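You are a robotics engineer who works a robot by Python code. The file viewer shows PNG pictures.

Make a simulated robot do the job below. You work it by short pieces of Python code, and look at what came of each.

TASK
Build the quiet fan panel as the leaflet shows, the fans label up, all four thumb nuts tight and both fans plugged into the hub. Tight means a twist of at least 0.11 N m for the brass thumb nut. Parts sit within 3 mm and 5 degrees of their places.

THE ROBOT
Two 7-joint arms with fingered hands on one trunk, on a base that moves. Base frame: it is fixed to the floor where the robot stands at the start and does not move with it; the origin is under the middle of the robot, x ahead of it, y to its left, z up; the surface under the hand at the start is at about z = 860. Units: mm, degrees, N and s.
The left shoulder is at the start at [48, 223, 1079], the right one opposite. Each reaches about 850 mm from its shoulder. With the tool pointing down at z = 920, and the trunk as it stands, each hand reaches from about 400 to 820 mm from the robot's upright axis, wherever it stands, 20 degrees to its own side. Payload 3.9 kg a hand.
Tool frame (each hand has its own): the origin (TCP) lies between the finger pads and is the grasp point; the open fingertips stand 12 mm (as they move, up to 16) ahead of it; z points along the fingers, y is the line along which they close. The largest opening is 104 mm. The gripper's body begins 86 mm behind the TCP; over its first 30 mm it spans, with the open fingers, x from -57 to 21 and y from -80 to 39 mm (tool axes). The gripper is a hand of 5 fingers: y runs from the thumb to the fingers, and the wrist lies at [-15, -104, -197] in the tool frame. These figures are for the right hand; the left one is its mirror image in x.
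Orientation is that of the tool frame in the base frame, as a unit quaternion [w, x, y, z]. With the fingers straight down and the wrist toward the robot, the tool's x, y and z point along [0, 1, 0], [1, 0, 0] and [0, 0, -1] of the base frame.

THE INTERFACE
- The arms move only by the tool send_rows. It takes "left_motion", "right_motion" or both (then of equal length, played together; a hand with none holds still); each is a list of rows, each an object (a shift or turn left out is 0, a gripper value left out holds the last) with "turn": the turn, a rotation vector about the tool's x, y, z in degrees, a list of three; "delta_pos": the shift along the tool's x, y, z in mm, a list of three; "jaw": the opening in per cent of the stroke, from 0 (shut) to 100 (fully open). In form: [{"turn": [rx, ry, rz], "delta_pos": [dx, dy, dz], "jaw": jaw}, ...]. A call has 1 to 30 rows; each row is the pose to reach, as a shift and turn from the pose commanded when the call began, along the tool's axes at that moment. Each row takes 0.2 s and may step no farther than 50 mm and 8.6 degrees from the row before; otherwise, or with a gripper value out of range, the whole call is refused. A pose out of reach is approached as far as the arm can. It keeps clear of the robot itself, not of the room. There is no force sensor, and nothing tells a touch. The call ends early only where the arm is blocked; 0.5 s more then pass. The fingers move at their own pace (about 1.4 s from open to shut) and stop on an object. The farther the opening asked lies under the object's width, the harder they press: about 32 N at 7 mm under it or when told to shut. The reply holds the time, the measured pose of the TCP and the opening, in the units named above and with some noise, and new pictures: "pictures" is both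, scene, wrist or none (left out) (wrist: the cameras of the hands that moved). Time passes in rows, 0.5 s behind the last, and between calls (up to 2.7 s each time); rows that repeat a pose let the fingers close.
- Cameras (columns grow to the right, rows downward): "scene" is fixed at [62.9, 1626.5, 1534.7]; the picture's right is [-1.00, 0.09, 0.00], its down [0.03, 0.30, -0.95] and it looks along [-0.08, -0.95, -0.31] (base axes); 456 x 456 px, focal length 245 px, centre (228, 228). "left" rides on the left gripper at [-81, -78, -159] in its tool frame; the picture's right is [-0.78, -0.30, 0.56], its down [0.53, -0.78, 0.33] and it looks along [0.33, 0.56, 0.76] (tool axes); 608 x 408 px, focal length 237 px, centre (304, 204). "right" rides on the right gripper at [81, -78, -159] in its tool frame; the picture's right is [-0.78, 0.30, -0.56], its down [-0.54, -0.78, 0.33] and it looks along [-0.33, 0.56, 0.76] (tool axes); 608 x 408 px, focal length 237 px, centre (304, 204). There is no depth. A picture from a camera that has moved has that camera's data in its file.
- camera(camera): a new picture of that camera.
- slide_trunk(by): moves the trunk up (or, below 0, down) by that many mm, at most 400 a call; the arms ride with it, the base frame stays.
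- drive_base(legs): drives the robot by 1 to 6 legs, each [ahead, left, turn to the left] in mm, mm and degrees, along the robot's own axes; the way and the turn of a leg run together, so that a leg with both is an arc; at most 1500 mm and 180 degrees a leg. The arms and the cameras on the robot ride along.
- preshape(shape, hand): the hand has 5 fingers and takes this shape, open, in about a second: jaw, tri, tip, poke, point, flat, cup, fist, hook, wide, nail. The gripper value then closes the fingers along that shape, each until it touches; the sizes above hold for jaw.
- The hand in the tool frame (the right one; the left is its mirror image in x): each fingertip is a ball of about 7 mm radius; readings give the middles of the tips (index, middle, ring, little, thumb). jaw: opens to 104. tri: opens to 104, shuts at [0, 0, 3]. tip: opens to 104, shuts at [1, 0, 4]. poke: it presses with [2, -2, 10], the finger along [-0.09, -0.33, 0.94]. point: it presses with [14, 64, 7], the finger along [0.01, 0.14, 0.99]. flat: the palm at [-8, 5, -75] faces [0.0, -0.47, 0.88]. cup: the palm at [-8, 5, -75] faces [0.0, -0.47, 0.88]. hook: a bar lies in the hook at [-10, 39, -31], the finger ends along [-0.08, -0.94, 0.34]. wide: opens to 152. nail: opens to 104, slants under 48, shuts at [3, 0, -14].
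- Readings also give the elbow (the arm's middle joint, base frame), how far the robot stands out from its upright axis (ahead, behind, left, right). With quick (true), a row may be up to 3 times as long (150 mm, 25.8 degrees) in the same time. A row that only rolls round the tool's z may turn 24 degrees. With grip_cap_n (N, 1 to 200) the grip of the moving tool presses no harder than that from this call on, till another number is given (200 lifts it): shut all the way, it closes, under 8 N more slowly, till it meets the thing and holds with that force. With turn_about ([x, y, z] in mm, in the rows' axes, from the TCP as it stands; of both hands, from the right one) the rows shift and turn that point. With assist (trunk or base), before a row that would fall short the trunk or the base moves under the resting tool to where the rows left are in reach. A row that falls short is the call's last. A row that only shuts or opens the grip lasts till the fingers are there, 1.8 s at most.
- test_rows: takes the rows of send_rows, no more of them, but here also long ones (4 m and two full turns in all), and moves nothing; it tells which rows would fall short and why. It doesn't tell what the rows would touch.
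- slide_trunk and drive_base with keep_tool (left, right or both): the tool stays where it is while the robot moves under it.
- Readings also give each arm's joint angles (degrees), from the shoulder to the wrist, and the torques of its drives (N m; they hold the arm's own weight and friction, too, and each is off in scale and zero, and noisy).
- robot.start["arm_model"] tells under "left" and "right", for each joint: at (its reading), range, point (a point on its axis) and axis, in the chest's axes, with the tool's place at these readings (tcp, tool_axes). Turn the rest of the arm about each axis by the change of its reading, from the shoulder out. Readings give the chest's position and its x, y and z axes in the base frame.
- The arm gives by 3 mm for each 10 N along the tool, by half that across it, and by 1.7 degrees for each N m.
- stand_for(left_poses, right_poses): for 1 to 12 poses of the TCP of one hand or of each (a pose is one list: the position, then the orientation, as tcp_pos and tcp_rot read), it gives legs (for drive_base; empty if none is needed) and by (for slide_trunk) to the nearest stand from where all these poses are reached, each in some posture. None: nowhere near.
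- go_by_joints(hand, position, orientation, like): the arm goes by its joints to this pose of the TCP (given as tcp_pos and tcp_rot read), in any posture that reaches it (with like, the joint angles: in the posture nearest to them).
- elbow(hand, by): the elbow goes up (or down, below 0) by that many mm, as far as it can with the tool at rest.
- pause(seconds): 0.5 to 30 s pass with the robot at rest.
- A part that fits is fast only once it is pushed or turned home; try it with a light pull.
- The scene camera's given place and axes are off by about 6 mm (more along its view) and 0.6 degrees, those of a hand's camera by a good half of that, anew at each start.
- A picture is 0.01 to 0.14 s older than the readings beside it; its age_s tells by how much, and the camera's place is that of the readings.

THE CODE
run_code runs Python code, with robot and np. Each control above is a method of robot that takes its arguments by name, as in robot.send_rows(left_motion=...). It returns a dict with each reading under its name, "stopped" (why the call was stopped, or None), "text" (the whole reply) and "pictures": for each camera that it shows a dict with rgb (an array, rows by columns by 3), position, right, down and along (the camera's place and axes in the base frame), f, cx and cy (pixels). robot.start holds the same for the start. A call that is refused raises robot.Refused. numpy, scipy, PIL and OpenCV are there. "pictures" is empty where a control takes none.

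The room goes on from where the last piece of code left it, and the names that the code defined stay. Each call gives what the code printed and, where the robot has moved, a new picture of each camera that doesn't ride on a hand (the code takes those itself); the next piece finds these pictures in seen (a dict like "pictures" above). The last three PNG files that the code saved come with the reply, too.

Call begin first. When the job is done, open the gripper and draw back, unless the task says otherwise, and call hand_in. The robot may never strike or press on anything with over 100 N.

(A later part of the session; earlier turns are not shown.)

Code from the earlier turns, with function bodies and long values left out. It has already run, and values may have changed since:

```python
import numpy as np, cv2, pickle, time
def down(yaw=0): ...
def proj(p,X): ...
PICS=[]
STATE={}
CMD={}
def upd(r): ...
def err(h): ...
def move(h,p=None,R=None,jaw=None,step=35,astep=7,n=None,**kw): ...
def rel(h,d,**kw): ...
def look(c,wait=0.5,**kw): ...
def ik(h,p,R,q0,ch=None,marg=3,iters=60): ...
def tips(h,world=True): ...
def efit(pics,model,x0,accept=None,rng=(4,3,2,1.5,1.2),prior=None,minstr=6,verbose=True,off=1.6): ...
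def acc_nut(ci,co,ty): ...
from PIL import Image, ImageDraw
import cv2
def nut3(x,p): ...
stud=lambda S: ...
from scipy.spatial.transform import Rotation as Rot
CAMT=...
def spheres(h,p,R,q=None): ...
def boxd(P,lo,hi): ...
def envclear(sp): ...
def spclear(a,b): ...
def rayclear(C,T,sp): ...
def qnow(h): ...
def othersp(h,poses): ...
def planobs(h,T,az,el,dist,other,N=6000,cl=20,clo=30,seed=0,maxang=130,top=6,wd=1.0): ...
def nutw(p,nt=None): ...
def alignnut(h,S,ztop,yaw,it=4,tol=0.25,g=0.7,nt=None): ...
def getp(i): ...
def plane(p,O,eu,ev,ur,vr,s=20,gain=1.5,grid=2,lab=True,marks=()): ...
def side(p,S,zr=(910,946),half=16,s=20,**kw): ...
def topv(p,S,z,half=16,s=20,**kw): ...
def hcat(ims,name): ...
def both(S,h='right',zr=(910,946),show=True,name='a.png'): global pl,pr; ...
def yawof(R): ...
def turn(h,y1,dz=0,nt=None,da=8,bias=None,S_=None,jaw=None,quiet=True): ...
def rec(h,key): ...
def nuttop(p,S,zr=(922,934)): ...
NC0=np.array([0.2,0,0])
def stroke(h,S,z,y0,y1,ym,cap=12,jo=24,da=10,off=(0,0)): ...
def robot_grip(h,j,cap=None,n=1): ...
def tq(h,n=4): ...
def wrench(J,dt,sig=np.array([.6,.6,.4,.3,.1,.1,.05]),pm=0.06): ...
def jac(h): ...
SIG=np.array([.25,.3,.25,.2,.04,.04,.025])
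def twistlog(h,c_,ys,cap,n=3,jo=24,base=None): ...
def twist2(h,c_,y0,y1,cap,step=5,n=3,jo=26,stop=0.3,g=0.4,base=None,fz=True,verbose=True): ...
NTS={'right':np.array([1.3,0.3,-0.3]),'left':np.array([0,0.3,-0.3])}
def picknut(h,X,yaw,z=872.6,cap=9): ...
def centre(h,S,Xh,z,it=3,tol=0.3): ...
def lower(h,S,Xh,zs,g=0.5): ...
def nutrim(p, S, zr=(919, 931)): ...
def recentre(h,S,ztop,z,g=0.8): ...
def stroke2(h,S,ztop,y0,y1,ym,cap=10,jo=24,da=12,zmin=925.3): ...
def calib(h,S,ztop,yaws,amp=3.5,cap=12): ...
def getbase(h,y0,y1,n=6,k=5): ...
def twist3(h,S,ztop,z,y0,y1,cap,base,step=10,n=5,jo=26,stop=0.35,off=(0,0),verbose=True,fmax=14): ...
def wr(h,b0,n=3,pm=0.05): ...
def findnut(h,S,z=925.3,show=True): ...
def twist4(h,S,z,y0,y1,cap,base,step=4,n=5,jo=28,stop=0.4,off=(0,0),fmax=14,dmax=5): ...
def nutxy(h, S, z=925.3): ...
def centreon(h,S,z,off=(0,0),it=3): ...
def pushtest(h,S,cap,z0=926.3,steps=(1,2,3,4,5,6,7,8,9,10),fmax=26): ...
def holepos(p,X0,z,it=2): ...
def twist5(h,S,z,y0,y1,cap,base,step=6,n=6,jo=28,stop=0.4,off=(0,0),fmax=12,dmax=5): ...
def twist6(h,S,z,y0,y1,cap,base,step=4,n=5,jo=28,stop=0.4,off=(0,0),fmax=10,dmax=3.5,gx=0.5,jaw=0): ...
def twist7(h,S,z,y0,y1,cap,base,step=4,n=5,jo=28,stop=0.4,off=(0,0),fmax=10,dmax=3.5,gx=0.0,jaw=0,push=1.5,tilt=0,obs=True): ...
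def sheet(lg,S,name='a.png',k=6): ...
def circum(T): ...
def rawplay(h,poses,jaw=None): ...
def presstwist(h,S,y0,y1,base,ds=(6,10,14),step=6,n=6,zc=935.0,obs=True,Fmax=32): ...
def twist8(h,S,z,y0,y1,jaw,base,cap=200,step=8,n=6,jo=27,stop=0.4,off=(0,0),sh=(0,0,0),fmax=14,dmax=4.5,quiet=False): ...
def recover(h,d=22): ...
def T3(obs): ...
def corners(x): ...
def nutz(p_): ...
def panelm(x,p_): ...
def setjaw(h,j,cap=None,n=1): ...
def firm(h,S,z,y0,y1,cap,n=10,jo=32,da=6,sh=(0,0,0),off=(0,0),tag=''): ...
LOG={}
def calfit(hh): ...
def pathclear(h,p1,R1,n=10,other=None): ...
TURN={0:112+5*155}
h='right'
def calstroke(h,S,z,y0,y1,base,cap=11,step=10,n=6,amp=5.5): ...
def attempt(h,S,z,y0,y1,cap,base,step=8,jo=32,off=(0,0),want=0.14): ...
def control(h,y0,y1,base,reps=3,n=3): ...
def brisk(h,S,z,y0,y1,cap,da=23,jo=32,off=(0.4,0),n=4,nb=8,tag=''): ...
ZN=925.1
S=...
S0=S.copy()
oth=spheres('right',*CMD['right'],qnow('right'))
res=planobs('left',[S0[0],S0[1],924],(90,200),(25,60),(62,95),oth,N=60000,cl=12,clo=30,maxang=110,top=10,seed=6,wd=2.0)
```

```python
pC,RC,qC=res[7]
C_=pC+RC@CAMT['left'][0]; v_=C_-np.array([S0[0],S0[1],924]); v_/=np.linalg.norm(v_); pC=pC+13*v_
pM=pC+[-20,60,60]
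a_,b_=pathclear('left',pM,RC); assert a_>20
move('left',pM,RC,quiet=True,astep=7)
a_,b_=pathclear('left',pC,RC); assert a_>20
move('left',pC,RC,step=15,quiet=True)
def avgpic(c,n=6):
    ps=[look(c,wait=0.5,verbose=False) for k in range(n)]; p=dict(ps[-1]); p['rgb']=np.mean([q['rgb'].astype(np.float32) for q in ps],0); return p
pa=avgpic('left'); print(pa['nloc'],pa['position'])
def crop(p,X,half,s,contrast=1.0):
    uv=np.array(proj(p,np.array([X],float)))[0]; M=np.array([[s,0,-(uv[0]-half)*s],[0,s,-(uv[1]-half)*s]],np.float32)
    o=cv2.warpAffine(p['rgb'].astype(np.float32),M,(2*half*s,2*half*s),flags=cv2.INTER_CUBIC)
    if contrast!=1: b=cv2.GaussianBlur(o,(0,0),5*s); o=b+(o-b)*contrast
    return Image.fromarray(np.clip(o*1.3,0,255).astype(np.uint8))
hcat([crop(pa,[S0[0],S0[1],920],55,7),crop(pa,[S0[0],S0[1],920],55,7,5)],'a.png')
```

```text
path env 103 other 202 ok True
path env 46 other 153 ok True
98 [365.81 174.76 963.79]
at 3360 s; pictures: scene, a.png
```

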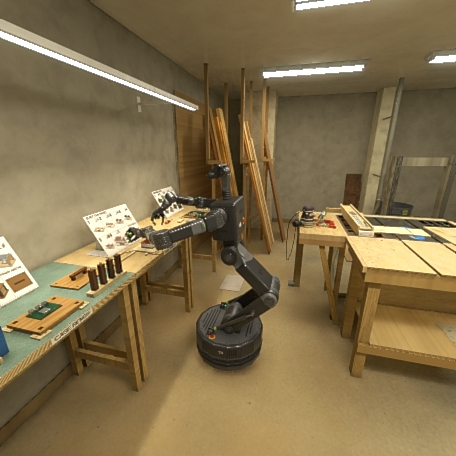

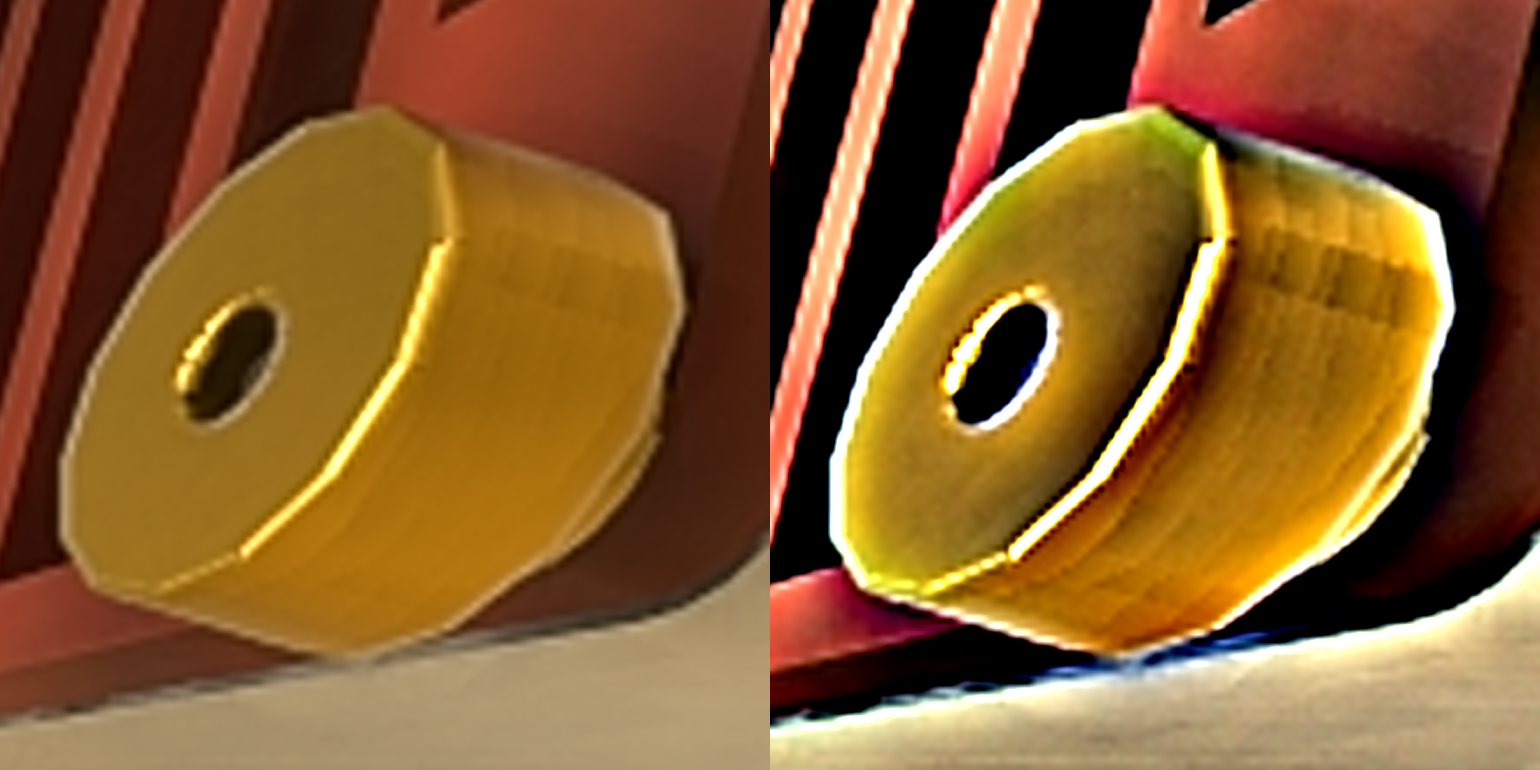

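```python
def polar(p,c,z,rs,ths):
    Rr,Th=np.meshgrid(rs,ths); X=np.stack([c[0]+Rr*np.cos(Th),c[1]+Rr*np.sin(Th),0*Rr+z],-1)
    uv=np.array(proj(p,X.reshape(-1,3))).reshape(Rr.shape+(2,)).astype(np.float32)
    return cv2.remap(p['rgb'].astype(np.float32),uv[...,0],uv[...,1],cv2.INTER_CUBIC)
def unwrap_side(p,c,ztop,ths,r=8.8):
    zs=np.arange(ztop-0.8,ztop-7.4,-0.1); Th,Z=np.meshgrid(ths,zs); X=np.stack([c[0]+r*np.cos(Th),c[1]+r*np.sin(Th),Z],-1)
    uv=np.array(proj(p,X.reshape(-1,3))).reshape(Th.shape+(2,)).astype(np.float32)
    return cv2.remap(p['rgb'].astype(np.float32),uv[...,0],uv[...,1],cv2.INTER_CUBIC)
x=efit([pa],nut3,[S0[0],S0[1],925],accept=acc_nut,off=1.0); 
I=topv(pa,x[:2],x[2],half=12,s=30,gain=1.2,grid=0)
hcat([I],'a.png')
```

```text
fit [425.15 143.12 923.81] n [41] med 0.44 inl 0.59 sd [0.12 0.07 0.09]
at 3360 s; pictures: a.png
```

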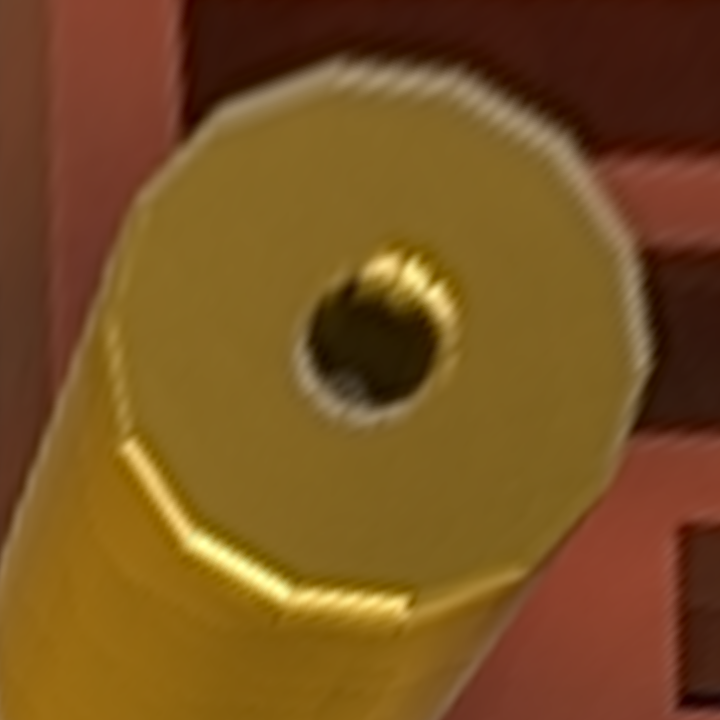

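```python
def phase(p,S,z=925.0,ret=False):
    s=10; c=holepos(p,S,z)[:2]
    if np.linalg.norm(c-S)>3.5: c=np.array(S)
    us=np.arange(-12,12,1/s); U,V=np.meshgrid(us,us,indexing='ij'); X=np.stack([c[0]+U,c[1]+V,0*U+z],-1)
    uv=np.array(proj(p,X.reshape(-1,3))).reshape(U.shape+(2,)).astype(np.float32)
    im=cv2.GaussianBlur(cv2.remap(p['rgb'].astype(np.float32),uv[...,0],uv[...,1],cv2.INTER_CUBIC),(0,0),3.0)
    r=np.hypot(U,V); acc=0; W=0
    for k in range(3):
        gx,gy=np.gradient(im[...,k]); m=np.hypot(gx,gy); th=np.arctan2(gy,gx)
        w=np.minimum(m,np.percentile(m,97))*((r>7.6)&(r<9.8))*(np.abs(np.cos(th-np.arctan2(V,U)))>0.9)
        acc+=(w*np.exp(14j*th)).sum(); W+=w.sum()
    return np.degrees(np.angle(acc))/14,abs(acc)/W
def grain(p,S,z=925.0):
    c=holepos(p,S,z)[:2]; az=np.arctan2(*(p['position'][:2]-c)[::-1]); g=unwrap_side(p,c,z,az+np.radians(np.arange(-70,70,0.5)))[...,:2].mean(-1)
    g=g/cv2.GaussianBlur(g,(0,0),sigmaX=2,sigmaY=8)-1
    return Image.fromarray(np.clip(128+g*2500,0,255).astype(np.uint8)).resize((560,132)).convert('RGB')
print(phase(pa,S0)); G=[grain(pa,S0)]; TP=[topv(pa,holepos(pa,S0,925.0)[:2],925.0,half=11,s=16,gain=1.2,grid=0)]
pAway=pC+[-60,170,110]
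def swap_out():   # left away, right in
    move('left',pM,RC,quiet=True); move('left',pAway,RC,quiet=True)
    move('right',[S0[0],S0[1],962],down(40),quiet=True); centreon('right',S0,943); centreon('right',S0,925.2)
def swap_in():
    rel('right',[0,0,35],quiet=True); move('right',[470,-40,1000],down(20),quiet=True)
    move('left',pM,RC,quiet=True); move('left',pC,RC,step=15,quiet=True); return avgpic('left',4)
spO=spheres('left',pAway,RC,ik('left',pAway,RC,qnow('left'))[0])
print([round(spclear(othersp('right',[([S0[0],S0[1],926],down(y))]),spO)) for y in (85,60,30)])
for cap in (20,20,22):
    swap_out(); S0,mz,clean,m=brisk('right',S0,925.0,80,34,cap,n=4,nb=6)
    pa=swap_in(); print('phase',np.round(phase(pa,S0),2)); G.append(grain(pa,S0)); TP.append(topv(pa,holepos(pa,S0,925.0)[:2],925.0,half=11,s=16,gain=1.2,grid=0))
T=Image.new('RGB',(560,132*len(G)))
for k,g in enumerate(G): T.paste(g,(0,132*k))
T.save('b.png'); hcat(TP,'a.png')
```

```text
(np.float32(-5.225735), np.float32(0.5210612))
[140, 147, 107]
 cap 20 Mz -0.172 [-0.15 -0.11 -0.19 -0.23] F [-5.  5. -2.] clean [  8.7   6.3  -8.1  13.6  -5.8 -12.4] thumb later [  0.1 -11.8]
phase [-10.24   0.41]
 cap 20 Mz -0.090 [-0.04 -0.08 -0.14 -0.1 ] F [-6.  2. -1.] clean [  9.4   6.4  -8.4  13.2  -3.7 -11.5] thumb later [  0.5 -12.1]
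phase [-12.54   0.48]
 cap 22 Mz -0.139 [-0.06 -0.11 -0.25 -0.14] F [ 5.  2. -2.] clean [  9.6  11.3  -9.    9.   -5.4 -10.9] thumb later [-2.  -9.7]
phase [12.09  0.48]
at 3457 s; pictures: scene, b.png, a.png
```

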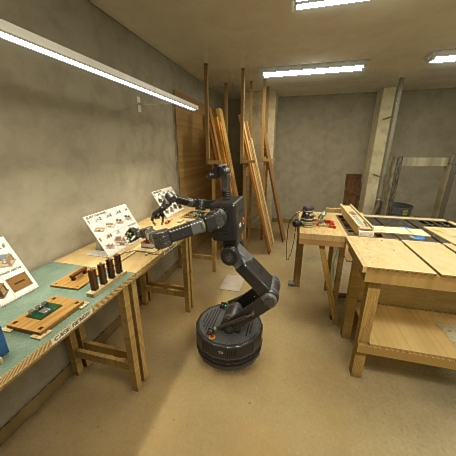

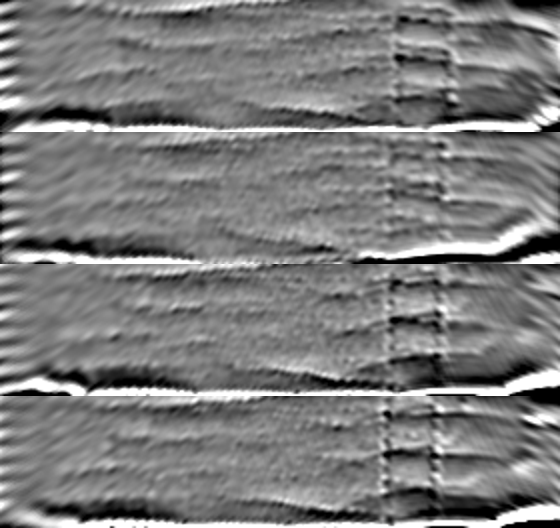

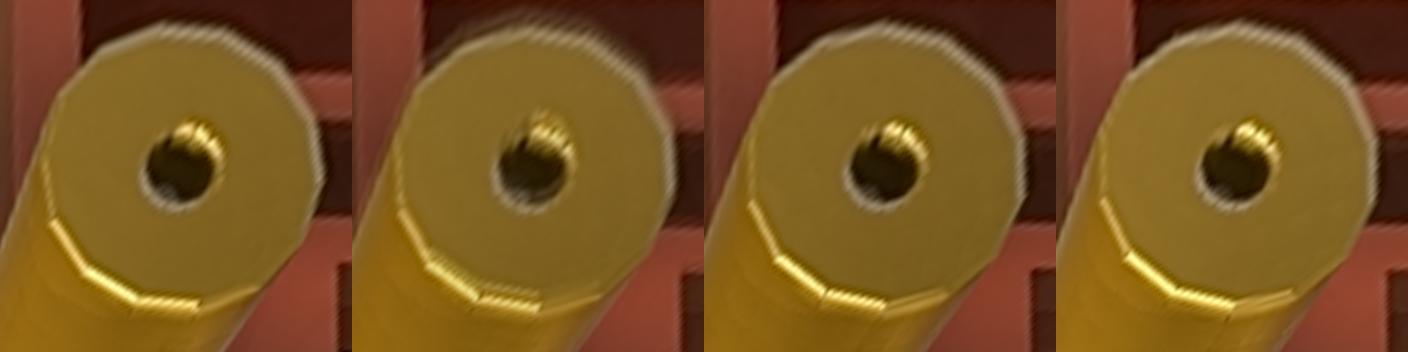

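```python
def phase2(p,S,z=925.0,sector=None):
    # 14th harmonic of the rim's outline, from the radial brightness gradient
    c=holepos(p,S,z)[:2]
    if np.linalg.norm(c-S)>3.5: c=np.array(S)
    ths=np.radians(np.arange(0,360,1.0)); rs=np.arange(6.0,11.5,0.1); P=polar(p,c,z,rs,ths)
    dr=np.gradient(P,axis=1); w=np.exp(-0.5*((rs-8.7)/1.0)**2)
    lo=cv2.GaussianBlur(np.concatenate([P]*3),(0,0),sigmaX=0.01,sigmaY=14)[360:720]; dlo=np.gradient(lo,axis=1)/0.1
    num=-((P-lo)*dlo*w[None,:,None]).sum((1,2)); den=(dlo**2*w[None,:,None]).sum((1,2))
    den_s=np.maximum(den,np.percentile(den,30)); d=np.clip(num/den_s,-0.4,0.4); wt=np.minimum(den/np.median(den),1)
    a=(d*wt*np.exp(14j*ths)).sum()/wt.sum()*2
    return (np.degrees(np.angle(-a))/14),abs(a)
print(phase(pa,S0),phase2(pa,S0))
move('left',pM,RC,quiet=True); move('left',pAway,RC,quiet=True)
h='right'; setjaw(h,60,n=2)
for y,z in ((20,950),(50,950),(80,950),(50,930)):
    move(h,[S0[0],S0[1],max(z,950)],down(y),quiet=True,astep=8); move(h,[S0[0],S0[1],z],down(y),quiet=True)
    out=[]
    for k in range(3):
        p=avgpic('right',2); out.append(np.r_[phase(p,S0),phase2(p,S0)].round(2).tolist())
    print(y,z,out)
hcat([topv(p,holepos(p,S0,925.0)[:2],925.0,half=12,s=20,gain=1.2,grid=0)],'a.png')
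```

```text
(np.float32(12.085362), np.float32(0.47782138)) (np.float64(11.799835352418922), np.float64(0.07534545040352365))
20 950 [[5.74, 0.03, 9.76, 0.06], [-0.53, 0.03, 9.37, 0.09], [-1.09, 0.06, 9.17, 0.08]]
50 950 [[11.06, 0.1, -8.4, 0.02], [-10.24, 0.11, -10.54, 0.05], [-10.32, 0.05, -10.21, 0.04]]
80 950 [[10.08, 0.21, 9.67, 0.08], [10.81, 0.17, 9.73, 0.07], [10.82, 0.2, 9.6, 0.07]]
50 930 [[-12.4, 0.17, -12.1, 0.06], [-11.56, 0.21, -10.94, 0.06], [11.93, 0.17, -11.55, 0.05]]
at 3480 s; pictures: scene, a.png
```

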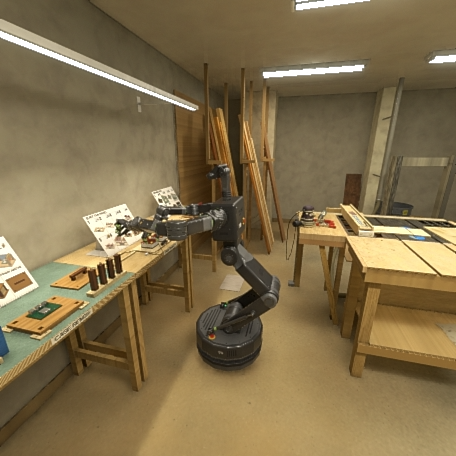

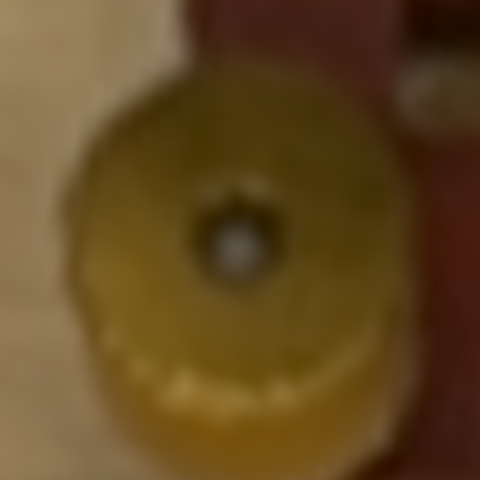

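```python
def quickstroke(h,S,z,y0,y1,cap,da=23,jo=34,off=(0.4,0)):
    if abs(yawof(CMD[h][1])-y0)>0.5: turn(h,y0,nt=NC0,da=20)
    p=look(h,verbose=False); S1=holepos(p,S,ZN)[:2]
    if np.linalg.norm(S1-S)<3: S=S1
    centreon(h,S,z,off,it=2); c0=CMD[h][0].copy(); setjaw(h,0,cap); T0=tips(h,world=False)
    if T0[4,1]>-7.5 or T0[0,1]<4 or (STATE[h+'_shape']=='tri' and T0[1,1]<4):
        setjaw(h,jo,n=2); print('cap',cap,'bad grip',T0[[0,1,4],:2].ravel()); return S,False
    k=int(np.ceil(abs(y1-y0)/da)); rawplay(h,[(c0,down(y)) for y in np.linspace(y0,y1,k+1)[1:]])
    T=tips(h,world=False); e=err(h)[0]; setjaw(h,jo,n=2)
    clean=T[4,1]<-7.5 and T[4,0]<4.5 and T[0,1]>2
    print('cap',cap,'clean' if clean else 'OFF',T[[0,1,4],:2].ravel(),'err',e.round(0)); return S,clean
PH=[12.0]
def measure_phase():
    global pa
    pa=swap_in(); f=phase(pa,S0); d=(f[0]-PH[-1]+12.857)%25.714-12.857; PH.append(PH[-1]+d); print('phase',np.round(f,2),'advance %.1f'%-d); G.append(grain(pa,S0))
setjaw(h,32,n=2); centreon(h,S0,925.2); G=G[-1:]
for k in range(3): S0,_=quickstroke(h,S0,925.0,80,34,26)
measure_phase(); swap_out()
for k in range(3): S0,_=quickstroke(h,S0,925.0,80,11,18)
measure_phase()
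T=Image.new('RGB',(560,132*len(G)))
for k,g in enumerate(G): T.paste(g,(0,132*k))
T.save('b.png')
```

```text
cap 26 clean [  9.7   8.9  -8.5   9.4  -5.1 -11.1] err [-0. -1. -2.]
cap 26 clean [11.1 10.1 -6.4  9.2 -6.4 -9. ] err [-0. -3. -1.]
cap 26 clean [  8.8   6.6  -7.3  10.2  -7.  -10.7] err [-0.  0. -1.]
phase [11.48  0.51] advance 0.5
cap 18 clean [  8.9  12.4  -8.5   6.8  -3.9 -11.1] err [-0. -2. -0.]
cap 18 clean [ 10.1  10.1  -8.   10.9  -5.9 -11.1] err [-1. -1. -1.]
cap 18 OFF [ 8.3 12.2 -9.4  3.9 -5.7 -6.7] err [-0. -3. -1.]
phase [7.89 0.47] advance 3.6
at 3558 s; pictures: scene, b.png
```

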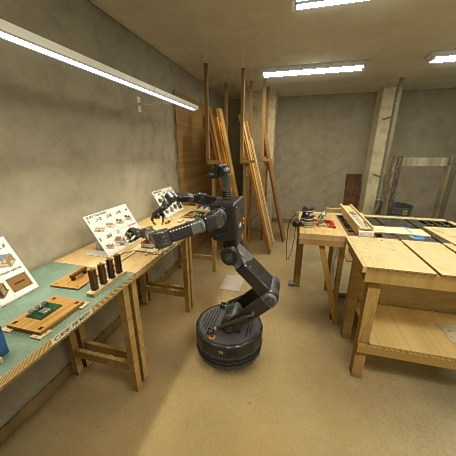

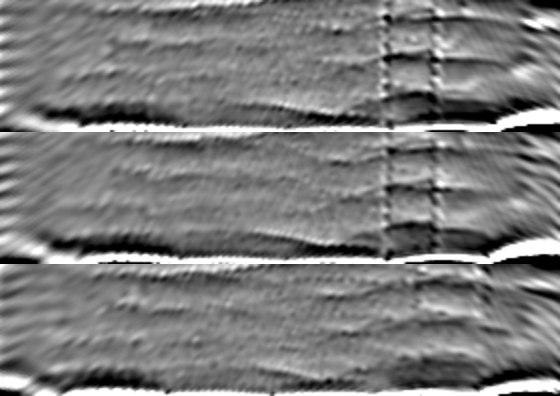

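```python
oth=othersp('right',[([S0[0],S0[1],926],down(y)) for y in (80,55,30,11)])
move('left',pM,RC,quiet=True)
res=planobs('left',[S0[0],S0[1],924],(70,150),(22,45),(95,170),oth,N=60000,cl=20,clo=18,maxang=70,top=6,seed=7,wd=2.0)
```

```text
0 p [521. 254. 926.] z [ 0.73  0.   -0.68] D 104 az 149 el 23 uv 231 -72 ang 31 q [ 56.  58. -69. 106. -20. -38.  82.] cl 33 20 elb [  87.  493. 1029.]
1 p [514. 268. 913.] z [ 0.66  0.07 -0.75] D 109 az 146 el 23 uv 230 -124 ang 29 q [ 63.  60. -77. 107.  -9. -40.  75.] cl 20 28 elb [  90.  499. 1051.]
2 p [557. 173. 921.] z [ 0.48 -0.51 -0.71] D 110 az 119 el 40 uv 234 71 ang 47 q [ 73.  50. -86.  82.  28.   7.  60.] cl 27 21 elb [ 145.  463. 1061.]
3 p [560. 179. 913.] z [ 0.49 -0.5  -0.71] D 112 az 113 el 28 uv 237 -20 ang 43 q [ 79.  49. -95.  76.  29.  17.  54.] cl 20 28 elb [ 155.  458. 1078.]
4 p [559. 166. 916.] z [ 0.45 -0.65 -0.61] D 109 az 114 el 40 uv 236 129 ang 61 q [ 63.  48. -74.  79.  26.   9.  68.] cl 23 19 elb [ 138.  453. 1025.]
5 p [559. 211. 913.] z [ 0.56 -0.22 -0.8 ] D 120 az 115 el 26 uv 213 -129 ang 24 q [  92.   51. -110.   82.   34.    6.   41.] cl 20 26 elb [ 155.  467. 1127.]
214 cands
at 3559 s; pictures: scene
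```

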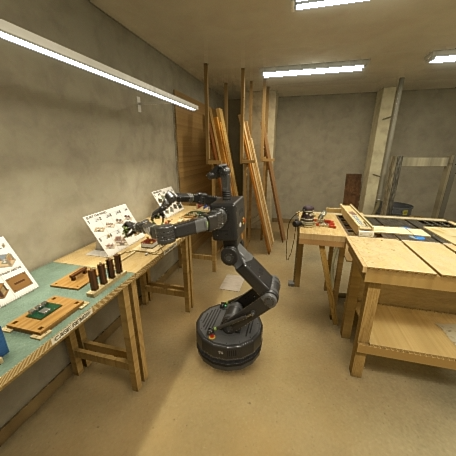

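```python
pD,RD,qD=res[2]
a_,b_=pathclear('left',pD+[0,10,50],RD); assert a_>15
move('left',pD+[0,10,50],RD,quiet=True,astep=7); move('left',pD,RD,quiet=True,step=12)
print('clear',envclear(spheres('left',pD,RD,qnow('left'))),[round(spclear(othersp('right',[([S0[0],S0[1],z_],down(y))]),spheres('left',pD,RD,qnow('left')))) for y in (80,55,30,11) for z_ in (926,960)])
pa=avgpic('left',2); print('free view',np.round(phase(pa,S0),2),np.round(phase2(pa,S0),2),'expected',PH[-1])
h='right'
move(h,[S0[0],S0[1],962],down(35),quiet=True); centreon(h,S0,943); centreon(h,S0,925.2)
def readphase(expect=0):
    global pa
    c=CMD[h][0].copy(); R_=CMD[h][1]
    rawplay(h,[(c+[0,0,16],R_),(c+[0,0,32],R_)]); pa=avgpic('left',2); rawplay(h,[(c+[0,0,16],R_),(c+[0,0,4],R_),(c,R_)])
    f=phase(pa,S0); d=(f[0]-PH[-1]+expect+12.857)%25.714-12.857-expect; PH.append(PH[-1]+d); print('  phase',np.round(f,2),'advance %.1f'%-d,'total %.1f'%PH[-1]); return -d
readphase()
hcat([topv(pa,holepos(pa,S0,925.0)[:2],925.0,half=14,s=16,gain=1.2,grid=0)],'a.png')
for k in range(2):
    S0,_=quickstroke(h,S0,925.0,20,56,18,da=18,off=(0.8,0)); readphase(-8)
```

```text
path env 48 other 184 ok True
clear 27.3340394306776 [22, 21, 21, 26, 26, 31, 28, 33]
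free view [7.22 0.32] [7.74 0.08] expected 7.8859053
  phase [7.38 0.25] advance 0.5 total 7.4
cap 18 OFF [  8.4  13.3  -9.5   8.3   4.8 -12.2] err [-2. -1. -1.]
  phase [8.72 0.24] advance -1.3 total 8.7
cap 18 OFF [  9.1   9.9  -9.1   8.    5.3 -11.5] err [-2.  0. -0.]
  phase [9.9  0.21] advance -1.2 total 9.9
at 3596 s; pictures: scene, a.png
```

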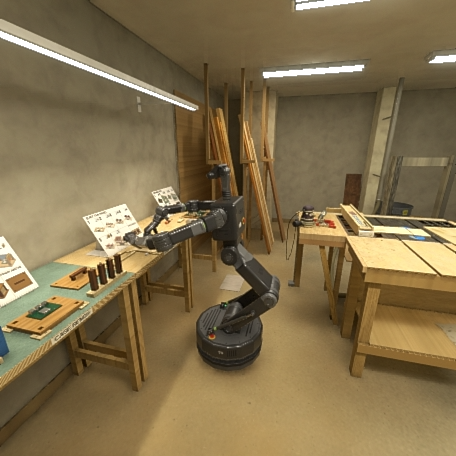

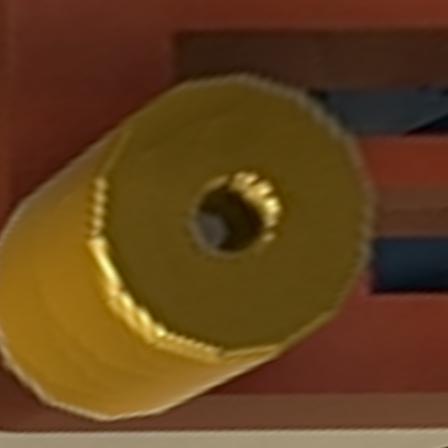

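```python
for k in range(4):
    S0,_=quickstroke(h,S0,925.0,11,80,17,da=23,off=(1.0,0)); turn(h,45,nt=NC0,da=20); readphase(-6)
```

```text
cap 17 OFF [ 10.   11.4  -9.4   8.4   5.3 -11. ] err [ 0. -1. -1.]
  phase [11.16  0.16] advance -1.3 total 11.2
cap 17 clean [  9.2  11.8  -9.1  10.2   1.9 -11.8] err [-0. -1.  0.]
  phase [6.24 0.25] advance 4.9 total 6.2
cap 17 clean [  8.6  11.1  -8.9  11.2  -0.1 -12.2] err [-1. -1. -0.]
  phase [3.82 0.26] advance 2.4 total 3.8
cap 17 clean [ 10.3  11.5  -9.2  10.1   1.5 -12.1] err [-0. -0. -0.]
  phase [-9.06  0.14] advance -12.8 total 16.7
at 3644 s; pictures: scene
```

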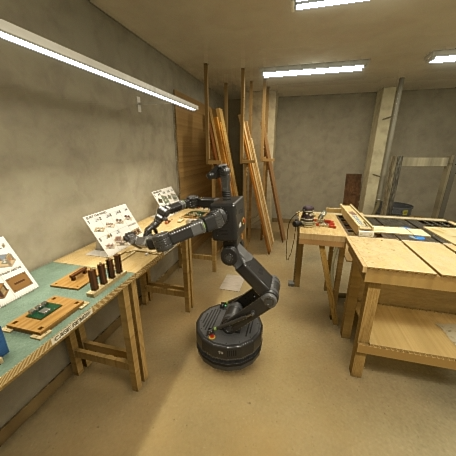

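```python
RAMP=[]
def rampstep(cap=13,d=20,n=10,da=10,exp=None):
    global S0
    S0,mz,clean,m=brisk(h,S0,925.1,35+d,35,cap,da=da,n=n,nb=n,off=(0.2,0))
    adv=readphase(d-4 if exp is None else exp); RAMP.append((PH[-1],mz,cap)); return mz,adv
PH.append(PH[-1])
for k in range(8):
    mz,adv=rampstep(n=6 if k<3 else 10)
    if adv<8: break
print(np.round(RAMP,3).tolist())
```

```text
cap 13 Mz -0.016 [ 0.07  0.02 -0.04 -0.06 -0.05 -0.04] F [-0.  0. -2.] clean [  9.    9.   -9.1  11.3  -2.5 -14.5] thumb later [  0.5 -13.9]
  phase [10.37  0.18] advance 6.3 total 10.4
[[10.37, -0.016, 13.0]]
at 3661 s; pictures: scene
```

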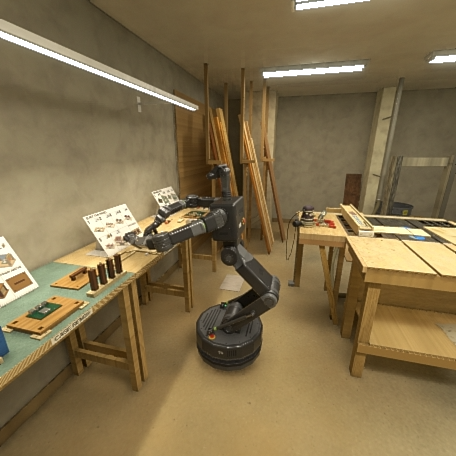

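```python
L=[q for q in PICS if q.get('cam')=='left'][-16:][1::2]
ims=[]
for q in L:
    c=holepos(q,S0,925.0)[:2]; ims.append(topv(q,c,925.0,half=11,s=18,gain=1.4,grid=0)); print(q['id'],(c-S0).round(1),np.round(phase(q,S0),2),np.round(phase2(q,S0),2))
T=Image.new('RGB',(396*4,396*2))
for k,i in enumerate(ims): T.paste(i,((k%4)*396,(k//4)*396))
T.save('a.png')
```

```text
1118 [1.4 0.2] [6.96 0.22] [8.34 0.05]
1123 [0.3 0.5] [8.82 0.21] [8.48 0.08]
1128 [-0.1  0. ] [9.96 0.18] [9.39 0.06]
1133 [0.  0.1] [11.02  0.13] [11.13  0.07]
1138 [0.  0.3] [6.32 0.24] [7.06 0.09]
1143 [0.1 0.2] [3.8  0.25] [5.13 0.07]
1148 [ 0.2 -0. ] [-8.95  0.13] [-8.2   0.08]
1155 [ 0.3 -0.1] [10.26  0.17] [11.2   0.07]
at 3661 s; pictures: a.png
```

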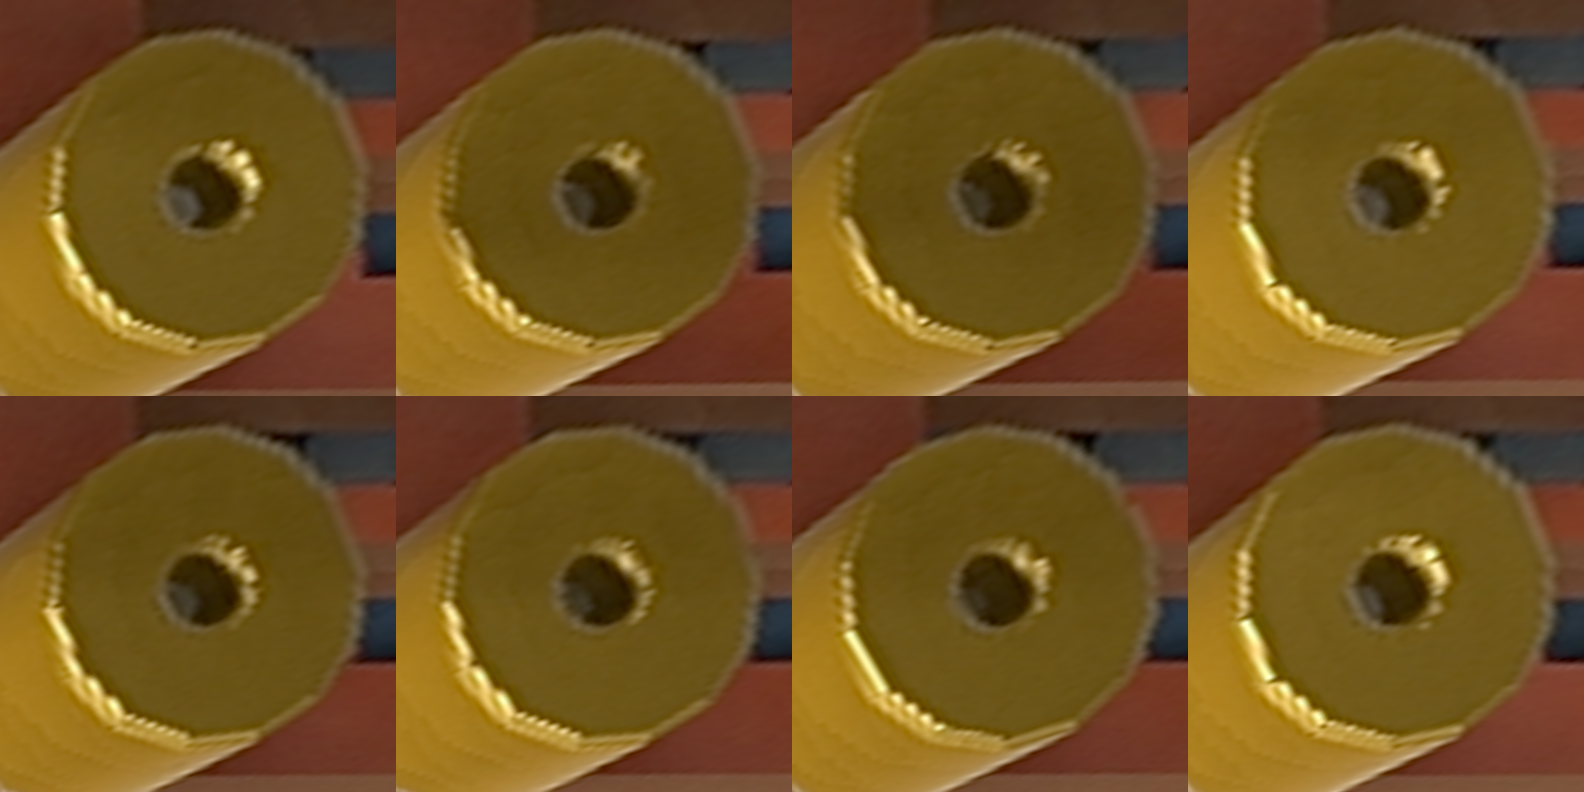

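```python
for k in range(8):
    mz,adv=rampstep(n=8,exp=18)
print(np.round(RAMP,3).tolist())
```

```text
cap 13 Mz -0.046 [-0.08 -0.03  0.01 -0.05 -0.06 -0.02 -0.01 -0.14] F [-2.  1. -0.] clean [ 10.1   7.9  -9.4  10.1  -2.  -13.5] thumb later [  0.9 -14. ]
  phase [6.96 0.21] advance 29.1 total -18.8
 cap 13 Mz -0.025 [ 0.07 -0.01 -0.02  0.07 -0.06 -0.11 -0.04 -0.1 ] F [-3.  1. -1.] clean [  8.5   8.4  -9.   12.6  -1.  -14.6] thumb later [  0.3 -12.4]
  phase [1.   0.22] advance 6.0 total -24.7
 cap 13 Mz -0.033 [-0.02  0.01 -0.13  0.04 -0.05 -0.   -0.06 -0.05] F [ 1.  2. -1.] clean [  8.6  11.6  -9.9  11.   -1.  -13. ] thumb later [ -0.1 -13.2]
  phase [12.3   0.13] advance 14.4 total -39.1
 cap 13 Mz -0.048 [-0.07  0.04  0.01 -0.12 -0.03 -0.07 -0.09 -0.04] F [-2.  2. -2.] clean [  9.1  10.4  -7.7  11.6  -0.8 -12.8] thumb later [  0.8 -13.4]
  phase [1.45 0.22] advance 10.8 total -50.0
 cap 13 Mz -0.036 [-0.05 -0.04  0.03 -0.05 -0.05 -0.01 -0.07 -0.04] F [-1.  3. -1.] clean [  8.6   9.9  -9.2  12.7  -2.3 -13. ] thumb later [ -1.1 -12.6]
  phase [-0.41  0.21] advance 27.6 total -77.5
 cap 13 Mz -0.068 [ 0.05 -0.05 -0.07 -0.05 -0.12 -0.12 -0.09 -0.09] F [-2. -1.  0.] clean [  9.1   9.7 -10.3  10.   -2.4 -12.2] thumb later [  0.9 -13.3]
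  phase [-1.04  0.21] advance 26.4 total -103.9
 cap 13 Mz 0.018 [ 0.07  0.02  0.07  0.01  0.03 -0.02 -0.   -0.02] F [-2.  1. -3.] clean [  9.5  11.6  -8.5  12.   -1.  -12.9] thumb later [  0.4 -13.6]
  phase [-2.14  0.18] advance 26.8 total -130.7
 cap 13 Mz -0.036 [-0.03  0.04 -0.08 -0.09  0.03 -0.08  0.06 -0.13] F [-4.  1. -2.] clean [  9.8   8.8  -9.   12.4  -0.6 -13. ] thumb later [  1.7 -13.6]
  phase [-5.52  0.11] advance 29.1 total -159.8
[[10.37, -0.016, 13.0], [-18.754, -0.046, 13.0], [-24.713, -0.025, 13.0], [-39.133, -0.033, 13.0], [-49.982, -0.048, 13.0], [-77.55, -0.036, 13.0], [-103.9, -0.068, 13.0], [-130.714, 0.018, 13.0], [-159.801, -0.036, 13.0]]
at 3813 s; pictures: scene
```

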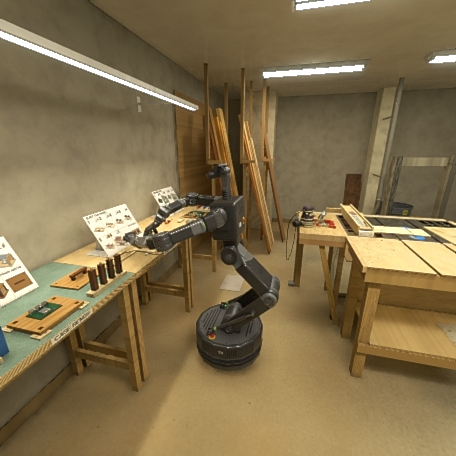

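```python
PH=[-5.5]; RAMP=[]
for d_,cap,da in ((30,13,10),(30,13,10),(36,14,12),(36,14,12),(45,15,15),(45,16,23)):
    mz,adv=rampstep(cap=cap,d=d_,da=da,n=8,exp=9)
print(np.round(RAMP,3).tolist())
```

```text
cap 13 Mz -0.068 [ 0.04 -0.09 -0.07 -0.1  -0.05 -0.13 -0.07 -0.08] F [-2.  1.  0.] clean [  8.2   9.7  -9.   12.   -2.1 -13.2] thumb later [ -0.5 -11.6]
  phase [-2.25  0.2 ] advance -3.2 total -2.3
 cap 13 Mz -0.060 [-0.01 -0.07 -0.03 -0.08 -0.14 -0.06 -0.01 -0.08] F [-3.  3. -1.] clean [  8.9   8.2  -9.2  12.   -2.1 -11.5] thumb later [  0.5 -12.7]
  phase [-8.5   0.12] advance 6.3 total -8.5
 cap 14 Mz -0.040 [-0.02 -0.05 -0.03  0.01 -0.14 -0.08  0.03 -0.03] F [-3. -1. -1.] clean [ 10.1   8.3  -9.2  11.4  -2.6 -13. ] thumb later [  0.4 -13.1]
  phase [10.25  0.18] advance 7.0 total -15.5
 cap 14 Mz -0.039 [ 0.   -0.07 -0.06 -0.07 -0.08  0.02 -0.03 -0.03] F [-3. -1. -2.] clean [  9.7   8.1  -8.8  12.2  -4.5 -11.8] thumb later [  1.  -11.8]
  phase [3.87 0.23] advance 6.4 total -21.8
 cap 15 Mz -0.089 [-0.19 -0.05 -0.09 -0.01 -0.11 -0.05 -0.13 -0.09] F [-2.  2. -2.] clean [  9.   10.4  -8.7  12.3  -3.2 -12.8] thumb later [  0.6 -13.1]
  phase [9.82 0.19] advance 19.8 total -41.6
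 cap 16 Mz -0.083 [-0.09 -0.08 -0.09 -0.   -0.09 -0.06 -0.1  -0.16] F [-3. -0. -1.] clean [  9.    9.2  -8.   11.6  -2.5 -12.5] thumb later [  0.7 -12.2]
  phase [5.55 0.25] advance 4.3 total -45.9
[[-2.252, -0.068, 13.0], [-8.504, -0.06, 13.0], [-15.462, -0.04, 14.0], [-21.848, -0.039, 14.0], [-41.609, -0.089, 15.0], [-45.874, -0.083, 16.0]]
at 3928 s; pictures: scene
```

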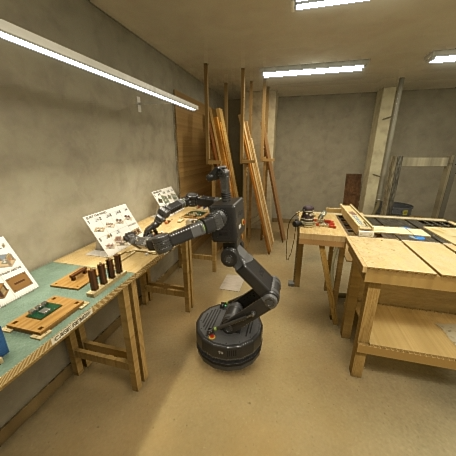

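```python
for y0,y1,cap in ((80,34,18),(80,34,20),(80,11,18),(80,34,22),(80,11,18),(80,11,20)):
    S0,_=quickstroke(h,S0,925.0,y0,y1,cap); turn(h,35,nt=NC0,da=20); readphase(8); print('   check',np.round(phase2(pa,S0),2))
```

```text
cap 18 clean [ 8.4  3.9 -8.9 13.5  3.5 -8.3] err [-5.  2. -0.]
  phase [3.9  0.23] advance 1.7 total -47.5
   check [3.39 0.07]
cap 20 clean [  9.7   4.3  -7.6  13.5  -3.2 -13.1] err [-3.  2.  0.]
  phase [-1.47  0.18] advance 5.4 total -52.9
   check [-1.36  0.08]
cap 18 clean [10.4 12.6 -9.7  0.3 -6.2 -7.7] err [-0. -4. -1.]
  phase [-3.52  0.21] advance 2.0 total -54.9
   check [-4.01  0.07]
cap 22 clean [  9.9   7.3  -8.6  11.4  -5.  -12. ] err [-2.  1. -2.]
  phase [-8.21  0.14] advance 4.7 total -59.6
   check [-6.76  0.08]
cap 18 clean [ 8.6 12.6 -8.7  7.7 -7.2 -8.9] err [-2. -1. -2.]
  phase [12.04  0.2 ] advance 5.5 total -65.1
   check [-12.37   0.07]
cap 20 OFF [  7.3   5.2 -11.7   8.9   0.2  -0.5] err [-0. 16.  1.]
  phase [12.58  0.12] advance -0.5 total -64.6
   check [-11.9    0.08]
at 3998 s; pictures: scene
```

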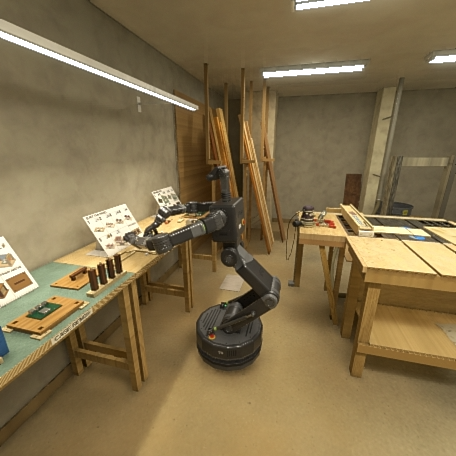

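```python
def stroke3(h,S,z,y0,y1,cap,da=23,jo=34,off=(0.4,0),sh=(0,0,0),jaw=0,quick=False,dz=0):
    if abs(yawof(CMD[h][1])-y0)>0.5: turn(h,y0,nt=NC0,da=20)
    p=look(h,verbose=False); S1=holepos(p,S,ZN)[:2]
    if np.linalg.norm(S1-S)<3: S=S1
    centreon(h,S,z,off,it=2); c0=CMD[h][0].copy(); setjaw(h,jaw,cap); T0=tips(h,world=False); sh=np.array(sh,float)
    if T0[4,1]>-7.5 or T0[0,1]<4 or (STATE[h+'_shape']!='tip' and T0[1,1]<4):
        setjaw(h,jo,n=2); print('   bad grip',T0[[0,1,4],:2].ravel()); return S
    k=int(np.ceil(abs(y1-y0)/da)); poses=[(c0+down(y)@sh*(i+1)/k,down(y)) for i,y in enumerate(np.linspace(y0,y1,k+1)[1:])]
    p0,R0=CMD[h]; rows=[{'delta_pos':[float(v) for v in R0.T@(p_-p0)],'turn':[float(v) for v in np.degrees(Rot.from_matrix(R0.T@R_).as_rotvec())]} for p_,R_ in poses]
    r=robot.send_rows(**{h+'_motion':rows},**({'quick':True} if quick else {})); upd(r); CMD[h]=poses[-1]
    if r['stopped']: raise RuntimeError(r['stopped'])
    T=tips(h,world=False); e=err(h)[0]; setjaw(h,jo,n=2)
    if np.abs(sh).max()>0: rawplay(h,[(c0,CMD[h][1])])
    print('   tips',T[[0,1,4],:2].ravel(),'err',e.round(0)); return S
def readphase(expect=0):
    global pa
    c=CMD[h][0].copy(); R_=CMD[h][1]
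    rawplay(h,[(c+[0,0,16],R_),(c+[0,0,32],R_)]); pa=look('left',wait=0.5,verbose=False); rawplay(h,[(c+[0,0,16],R_),(c+[0,0,4],R_),(c,R_)])
    f=phase(pa,S0); g=phase2(pa,S0); ph=np.degrees(np.angle(np.exp(14j*np.radians(f[0]))+np.exp(14j*np.radians(g[0]))))/14
    d=(ph-PH[-1]+expect+12.857)%25.714-12.857-expect; PH.append(PH[-1]+d); print('  advance %.1f'%-d,'total %.1f'%PH[-1],'(%.1f %.1f)'%(f[0],g[0])); return -d
def trial(name,reps=2,**kw):
    global S0
    print(name)
    for k in range(reps): S0=stroke3(h,S0,925.0,**kw)
    if abs(yawof(CMD[h][1])-35)>8: turn(h,35,nt=NC0,da=20)
    return readphase(6)
readphase()
trial('tri cap14 long',y0=80,y1=11,cap=14)
trial('tri cap20 off -0.8',y0=70,y1=35,cap=20,da=18,off=(-0.8,0))
trial('tri cap20 quick',y0=75,y1=30,cap=20,da=46,quick=True)
trial('tri cap18 shift +x',y0=80,y1=34,cap=18,sh=(4,0,0),da=8.5)
rel(h,[0,0,20],quiet=True); upd(robot.preshape(shape='tip',hand=h)); setjaw(h,34,200,n=2); rel(h,[0,0,-20],quiet=True,step=8)
trial('tip cap24',y0=58,y1=35,cap=24,off=(0,0))
trial('tip full',y0=58,y1=35,cap=200,off=(0,0))
```

```text
advance -0.4 total -64.2 (12.5 -12.3)
tri cap14 long
   tips [  9.    7.1  -7.7  13.7  -2.3 -10.9] err [-2.  2. -1.]
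   tips [  9.   11.9  -9.5   7.7  -5.2 -10.9] err [ 0. -2. -0.]
  advance 6.2 total -70.4 (6.3 7.2)
tri cap20 off -0.8
   tips [  9.6   4.4  -7.4  13.7  -0.9 -12. ] err [-1.  2. -1.]
   tips [  8.8   8.4  -8.1  12.5  -4.6 -12.1] err [-1. -0. -1.]
  advance 3.4 total -73.8 (2.9 3.8)
tri cap20 quick
Traceback (most recent call last):
  File "code209", line 30, in <module>
    trial('tri cap20 quick',y0=75,y1=30,cap=20,da=46,quick=True)
    ~~~~~^^^^^^^^^^^^^^^^^^^^^^^^^^^^^^^^^^^^^^^^^^^^^^^^^^^^^^^
  File "code209", line 24, in trial
    for k in range(reps): S0=stroke3(h,S0,925.0,**kw)
                             ~~~~~~~^^^^^^^^^^^^^^^^^
  File "code209", line 10, in stroke3
    r=robot.send_rows(**{h+'_motion':rows},**({'quick':True} if quick else {})); upd(r); CMD[h]=poses[-1]
Refused: row 1 steps farther than a row can; nothing moved
at 4045 s; pictures: scene
```

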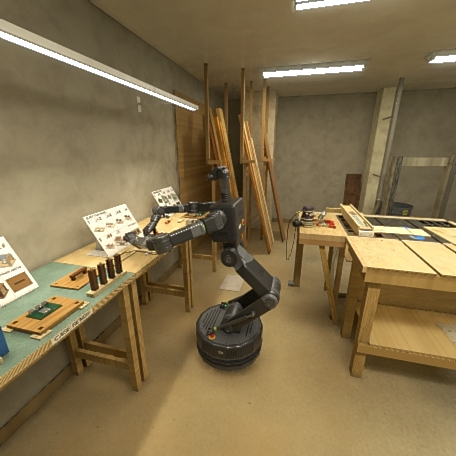

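```python
setjaw(h,34,n=2)
trial('tri cap18 shift +x',y0=80,y1=34,cap=18,sh=(4,0,0),da=8)
trial('tri cap11 long',y0=80,y1=11,cap=11)
trial('tri cap14 long slow',y0=80,y1=11,cap=14,da=6)
rel(h,[0,0,20],quiet=True); upd(robot.preshape(shape='tip',hand=h)); setjaw(h,34,200,n=2); rel(h,[0,0,-20],quiet=True,step=8)
trial('tip cap16',y0=65,y1=30,cap=16,off=(0,0),da=18)
trial('tip cap24',y0=58,y1=35,cap=24,off=(0,0))
trial('tip full',y0=58,y1=35,cap=200,off=(0,0))
```

```text
tri cap18 shift +x
   tips [  9.4   8.5  -9.1  12.8  -4.3 -12.6] err [-3. -2. -2.]
   tips [  7.9   8.1  -7.5  12.9  -4.9 -12.3] err [-2.  0. -1.]
  advance 0.3 total -74.1 (2.4 3.6)
tri cap11 long
   tips [  9.7  10.1  -9.   12.   -1.3 -12.3] err [-4.  1.  0.]
   tips [  9.1  11.3  -8.   10.3  -2.4 -12.8] err [-0. -1.  0.]
  advance 2.4 total -76.5 (0.6 0.7)
tri cap14 long slow
   tips [  8.2  11.7  -9.3   8.7  -1.6 -12.1] err [-1. -2. -0.]
   tips [ 8.9  2.1 -7.9 13.9  5.8 -7.4] err [-4.  5.  0.]
  advance 9.2 total -85.7 (-8.1 -9.1)
tip cap16
   tips [  1.4  12.8  -8.5  -1.9  -2.6 -11.7] err [-2.  1. -1.]
   tips [  7.5   9.8  -8.   -2.3  -3.  -11.9] err [-3.  1. -1.]
  advance 1.1 total -86.8 (-10.0 -9.2)
tip cap24
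   tips [ 1.8  8.  -8.7 -4.1  2.9 -4.9] err [-8.  6.  1.]
   tips [  2.2  12.   -8.2  -1.5  -5.  -12.5] err [-4.  2. -2.]
  advance 0.6 total -87.4 (-10.4 -10.1)
tip full
   tips [  1.6  13.4  -8.1  -1.6  -5.5 -10. ] err [-0. -1. -0.]
   tips [  2.2  10.4  -8.7  -4.3  -5.3 -12.3] err [-5.  4. -0.]
  advance 0.9 total -88.2 (-11.1 -11.1)
at 4162 s; pictures: scene
```

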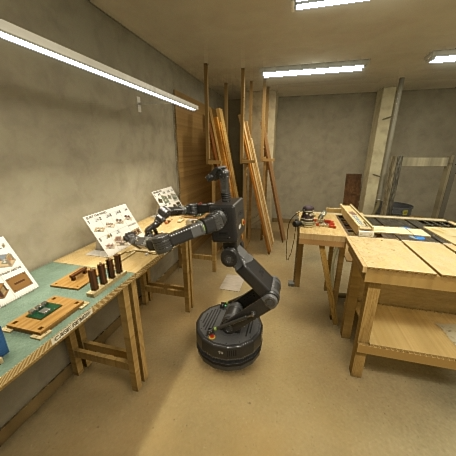

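```python
rel(h,[0,0,20],quiet=True); upd(robot.preshape(shape='tri',hand=h)); setjaw(h,34,200,n=2); rel(h,[0,0,-20],quiet=True,step=8)
for k in range(4): trial('tri cap14 long slow',y0=80,y1=11,cap=14,da=6,off=(0.8,0))
```

```text
tri cap14 long slow
   tips [  8.7  10.4  -9.8  11.4  -3.1 -13.4] err [-3. -0. -1.]
   tips [  8.7   4.4  -7.9  13.8   2.3 -11.5] err [-1.  3.  0.]
  advance 3.3 total -91.6 (11.1 11.5)
tri cap14 long slow
   tips [  9.    5.4  -9.6  13.8   2.5 -10.8] err [-3.  4.  1.]
   tips [ 7.5  5.2 -9.9 12.1  7.9 -6.5] err [-3.  5. -0.]
  advance 8.6 total -100.2 (2.5 2.9)
tri cap14 long slow
   tips [ 7.5 12.4 -8.9  4.2 -3.1 -9.3] err [-0. -4. -1.]
   tips [ 7.7  4.8 -9.1 12.5  6.9 -6.9] err [-3.  3. -1.]
  advance 1.6 total -101.7 (1.6 0.7)
tri cap14 long slow
   tips [ 7.8  4.2 -8.  11.9  9.4 -2.7] err [-3.  4. -0.]
   tips [  7.4   1.8 -10.2  11.5   9.3  -4.2] err [-1.  5.  1.]
  advance 5.1 total -106.8 (-3.1 -4.8)
at 4260 s; pictures: scene
```

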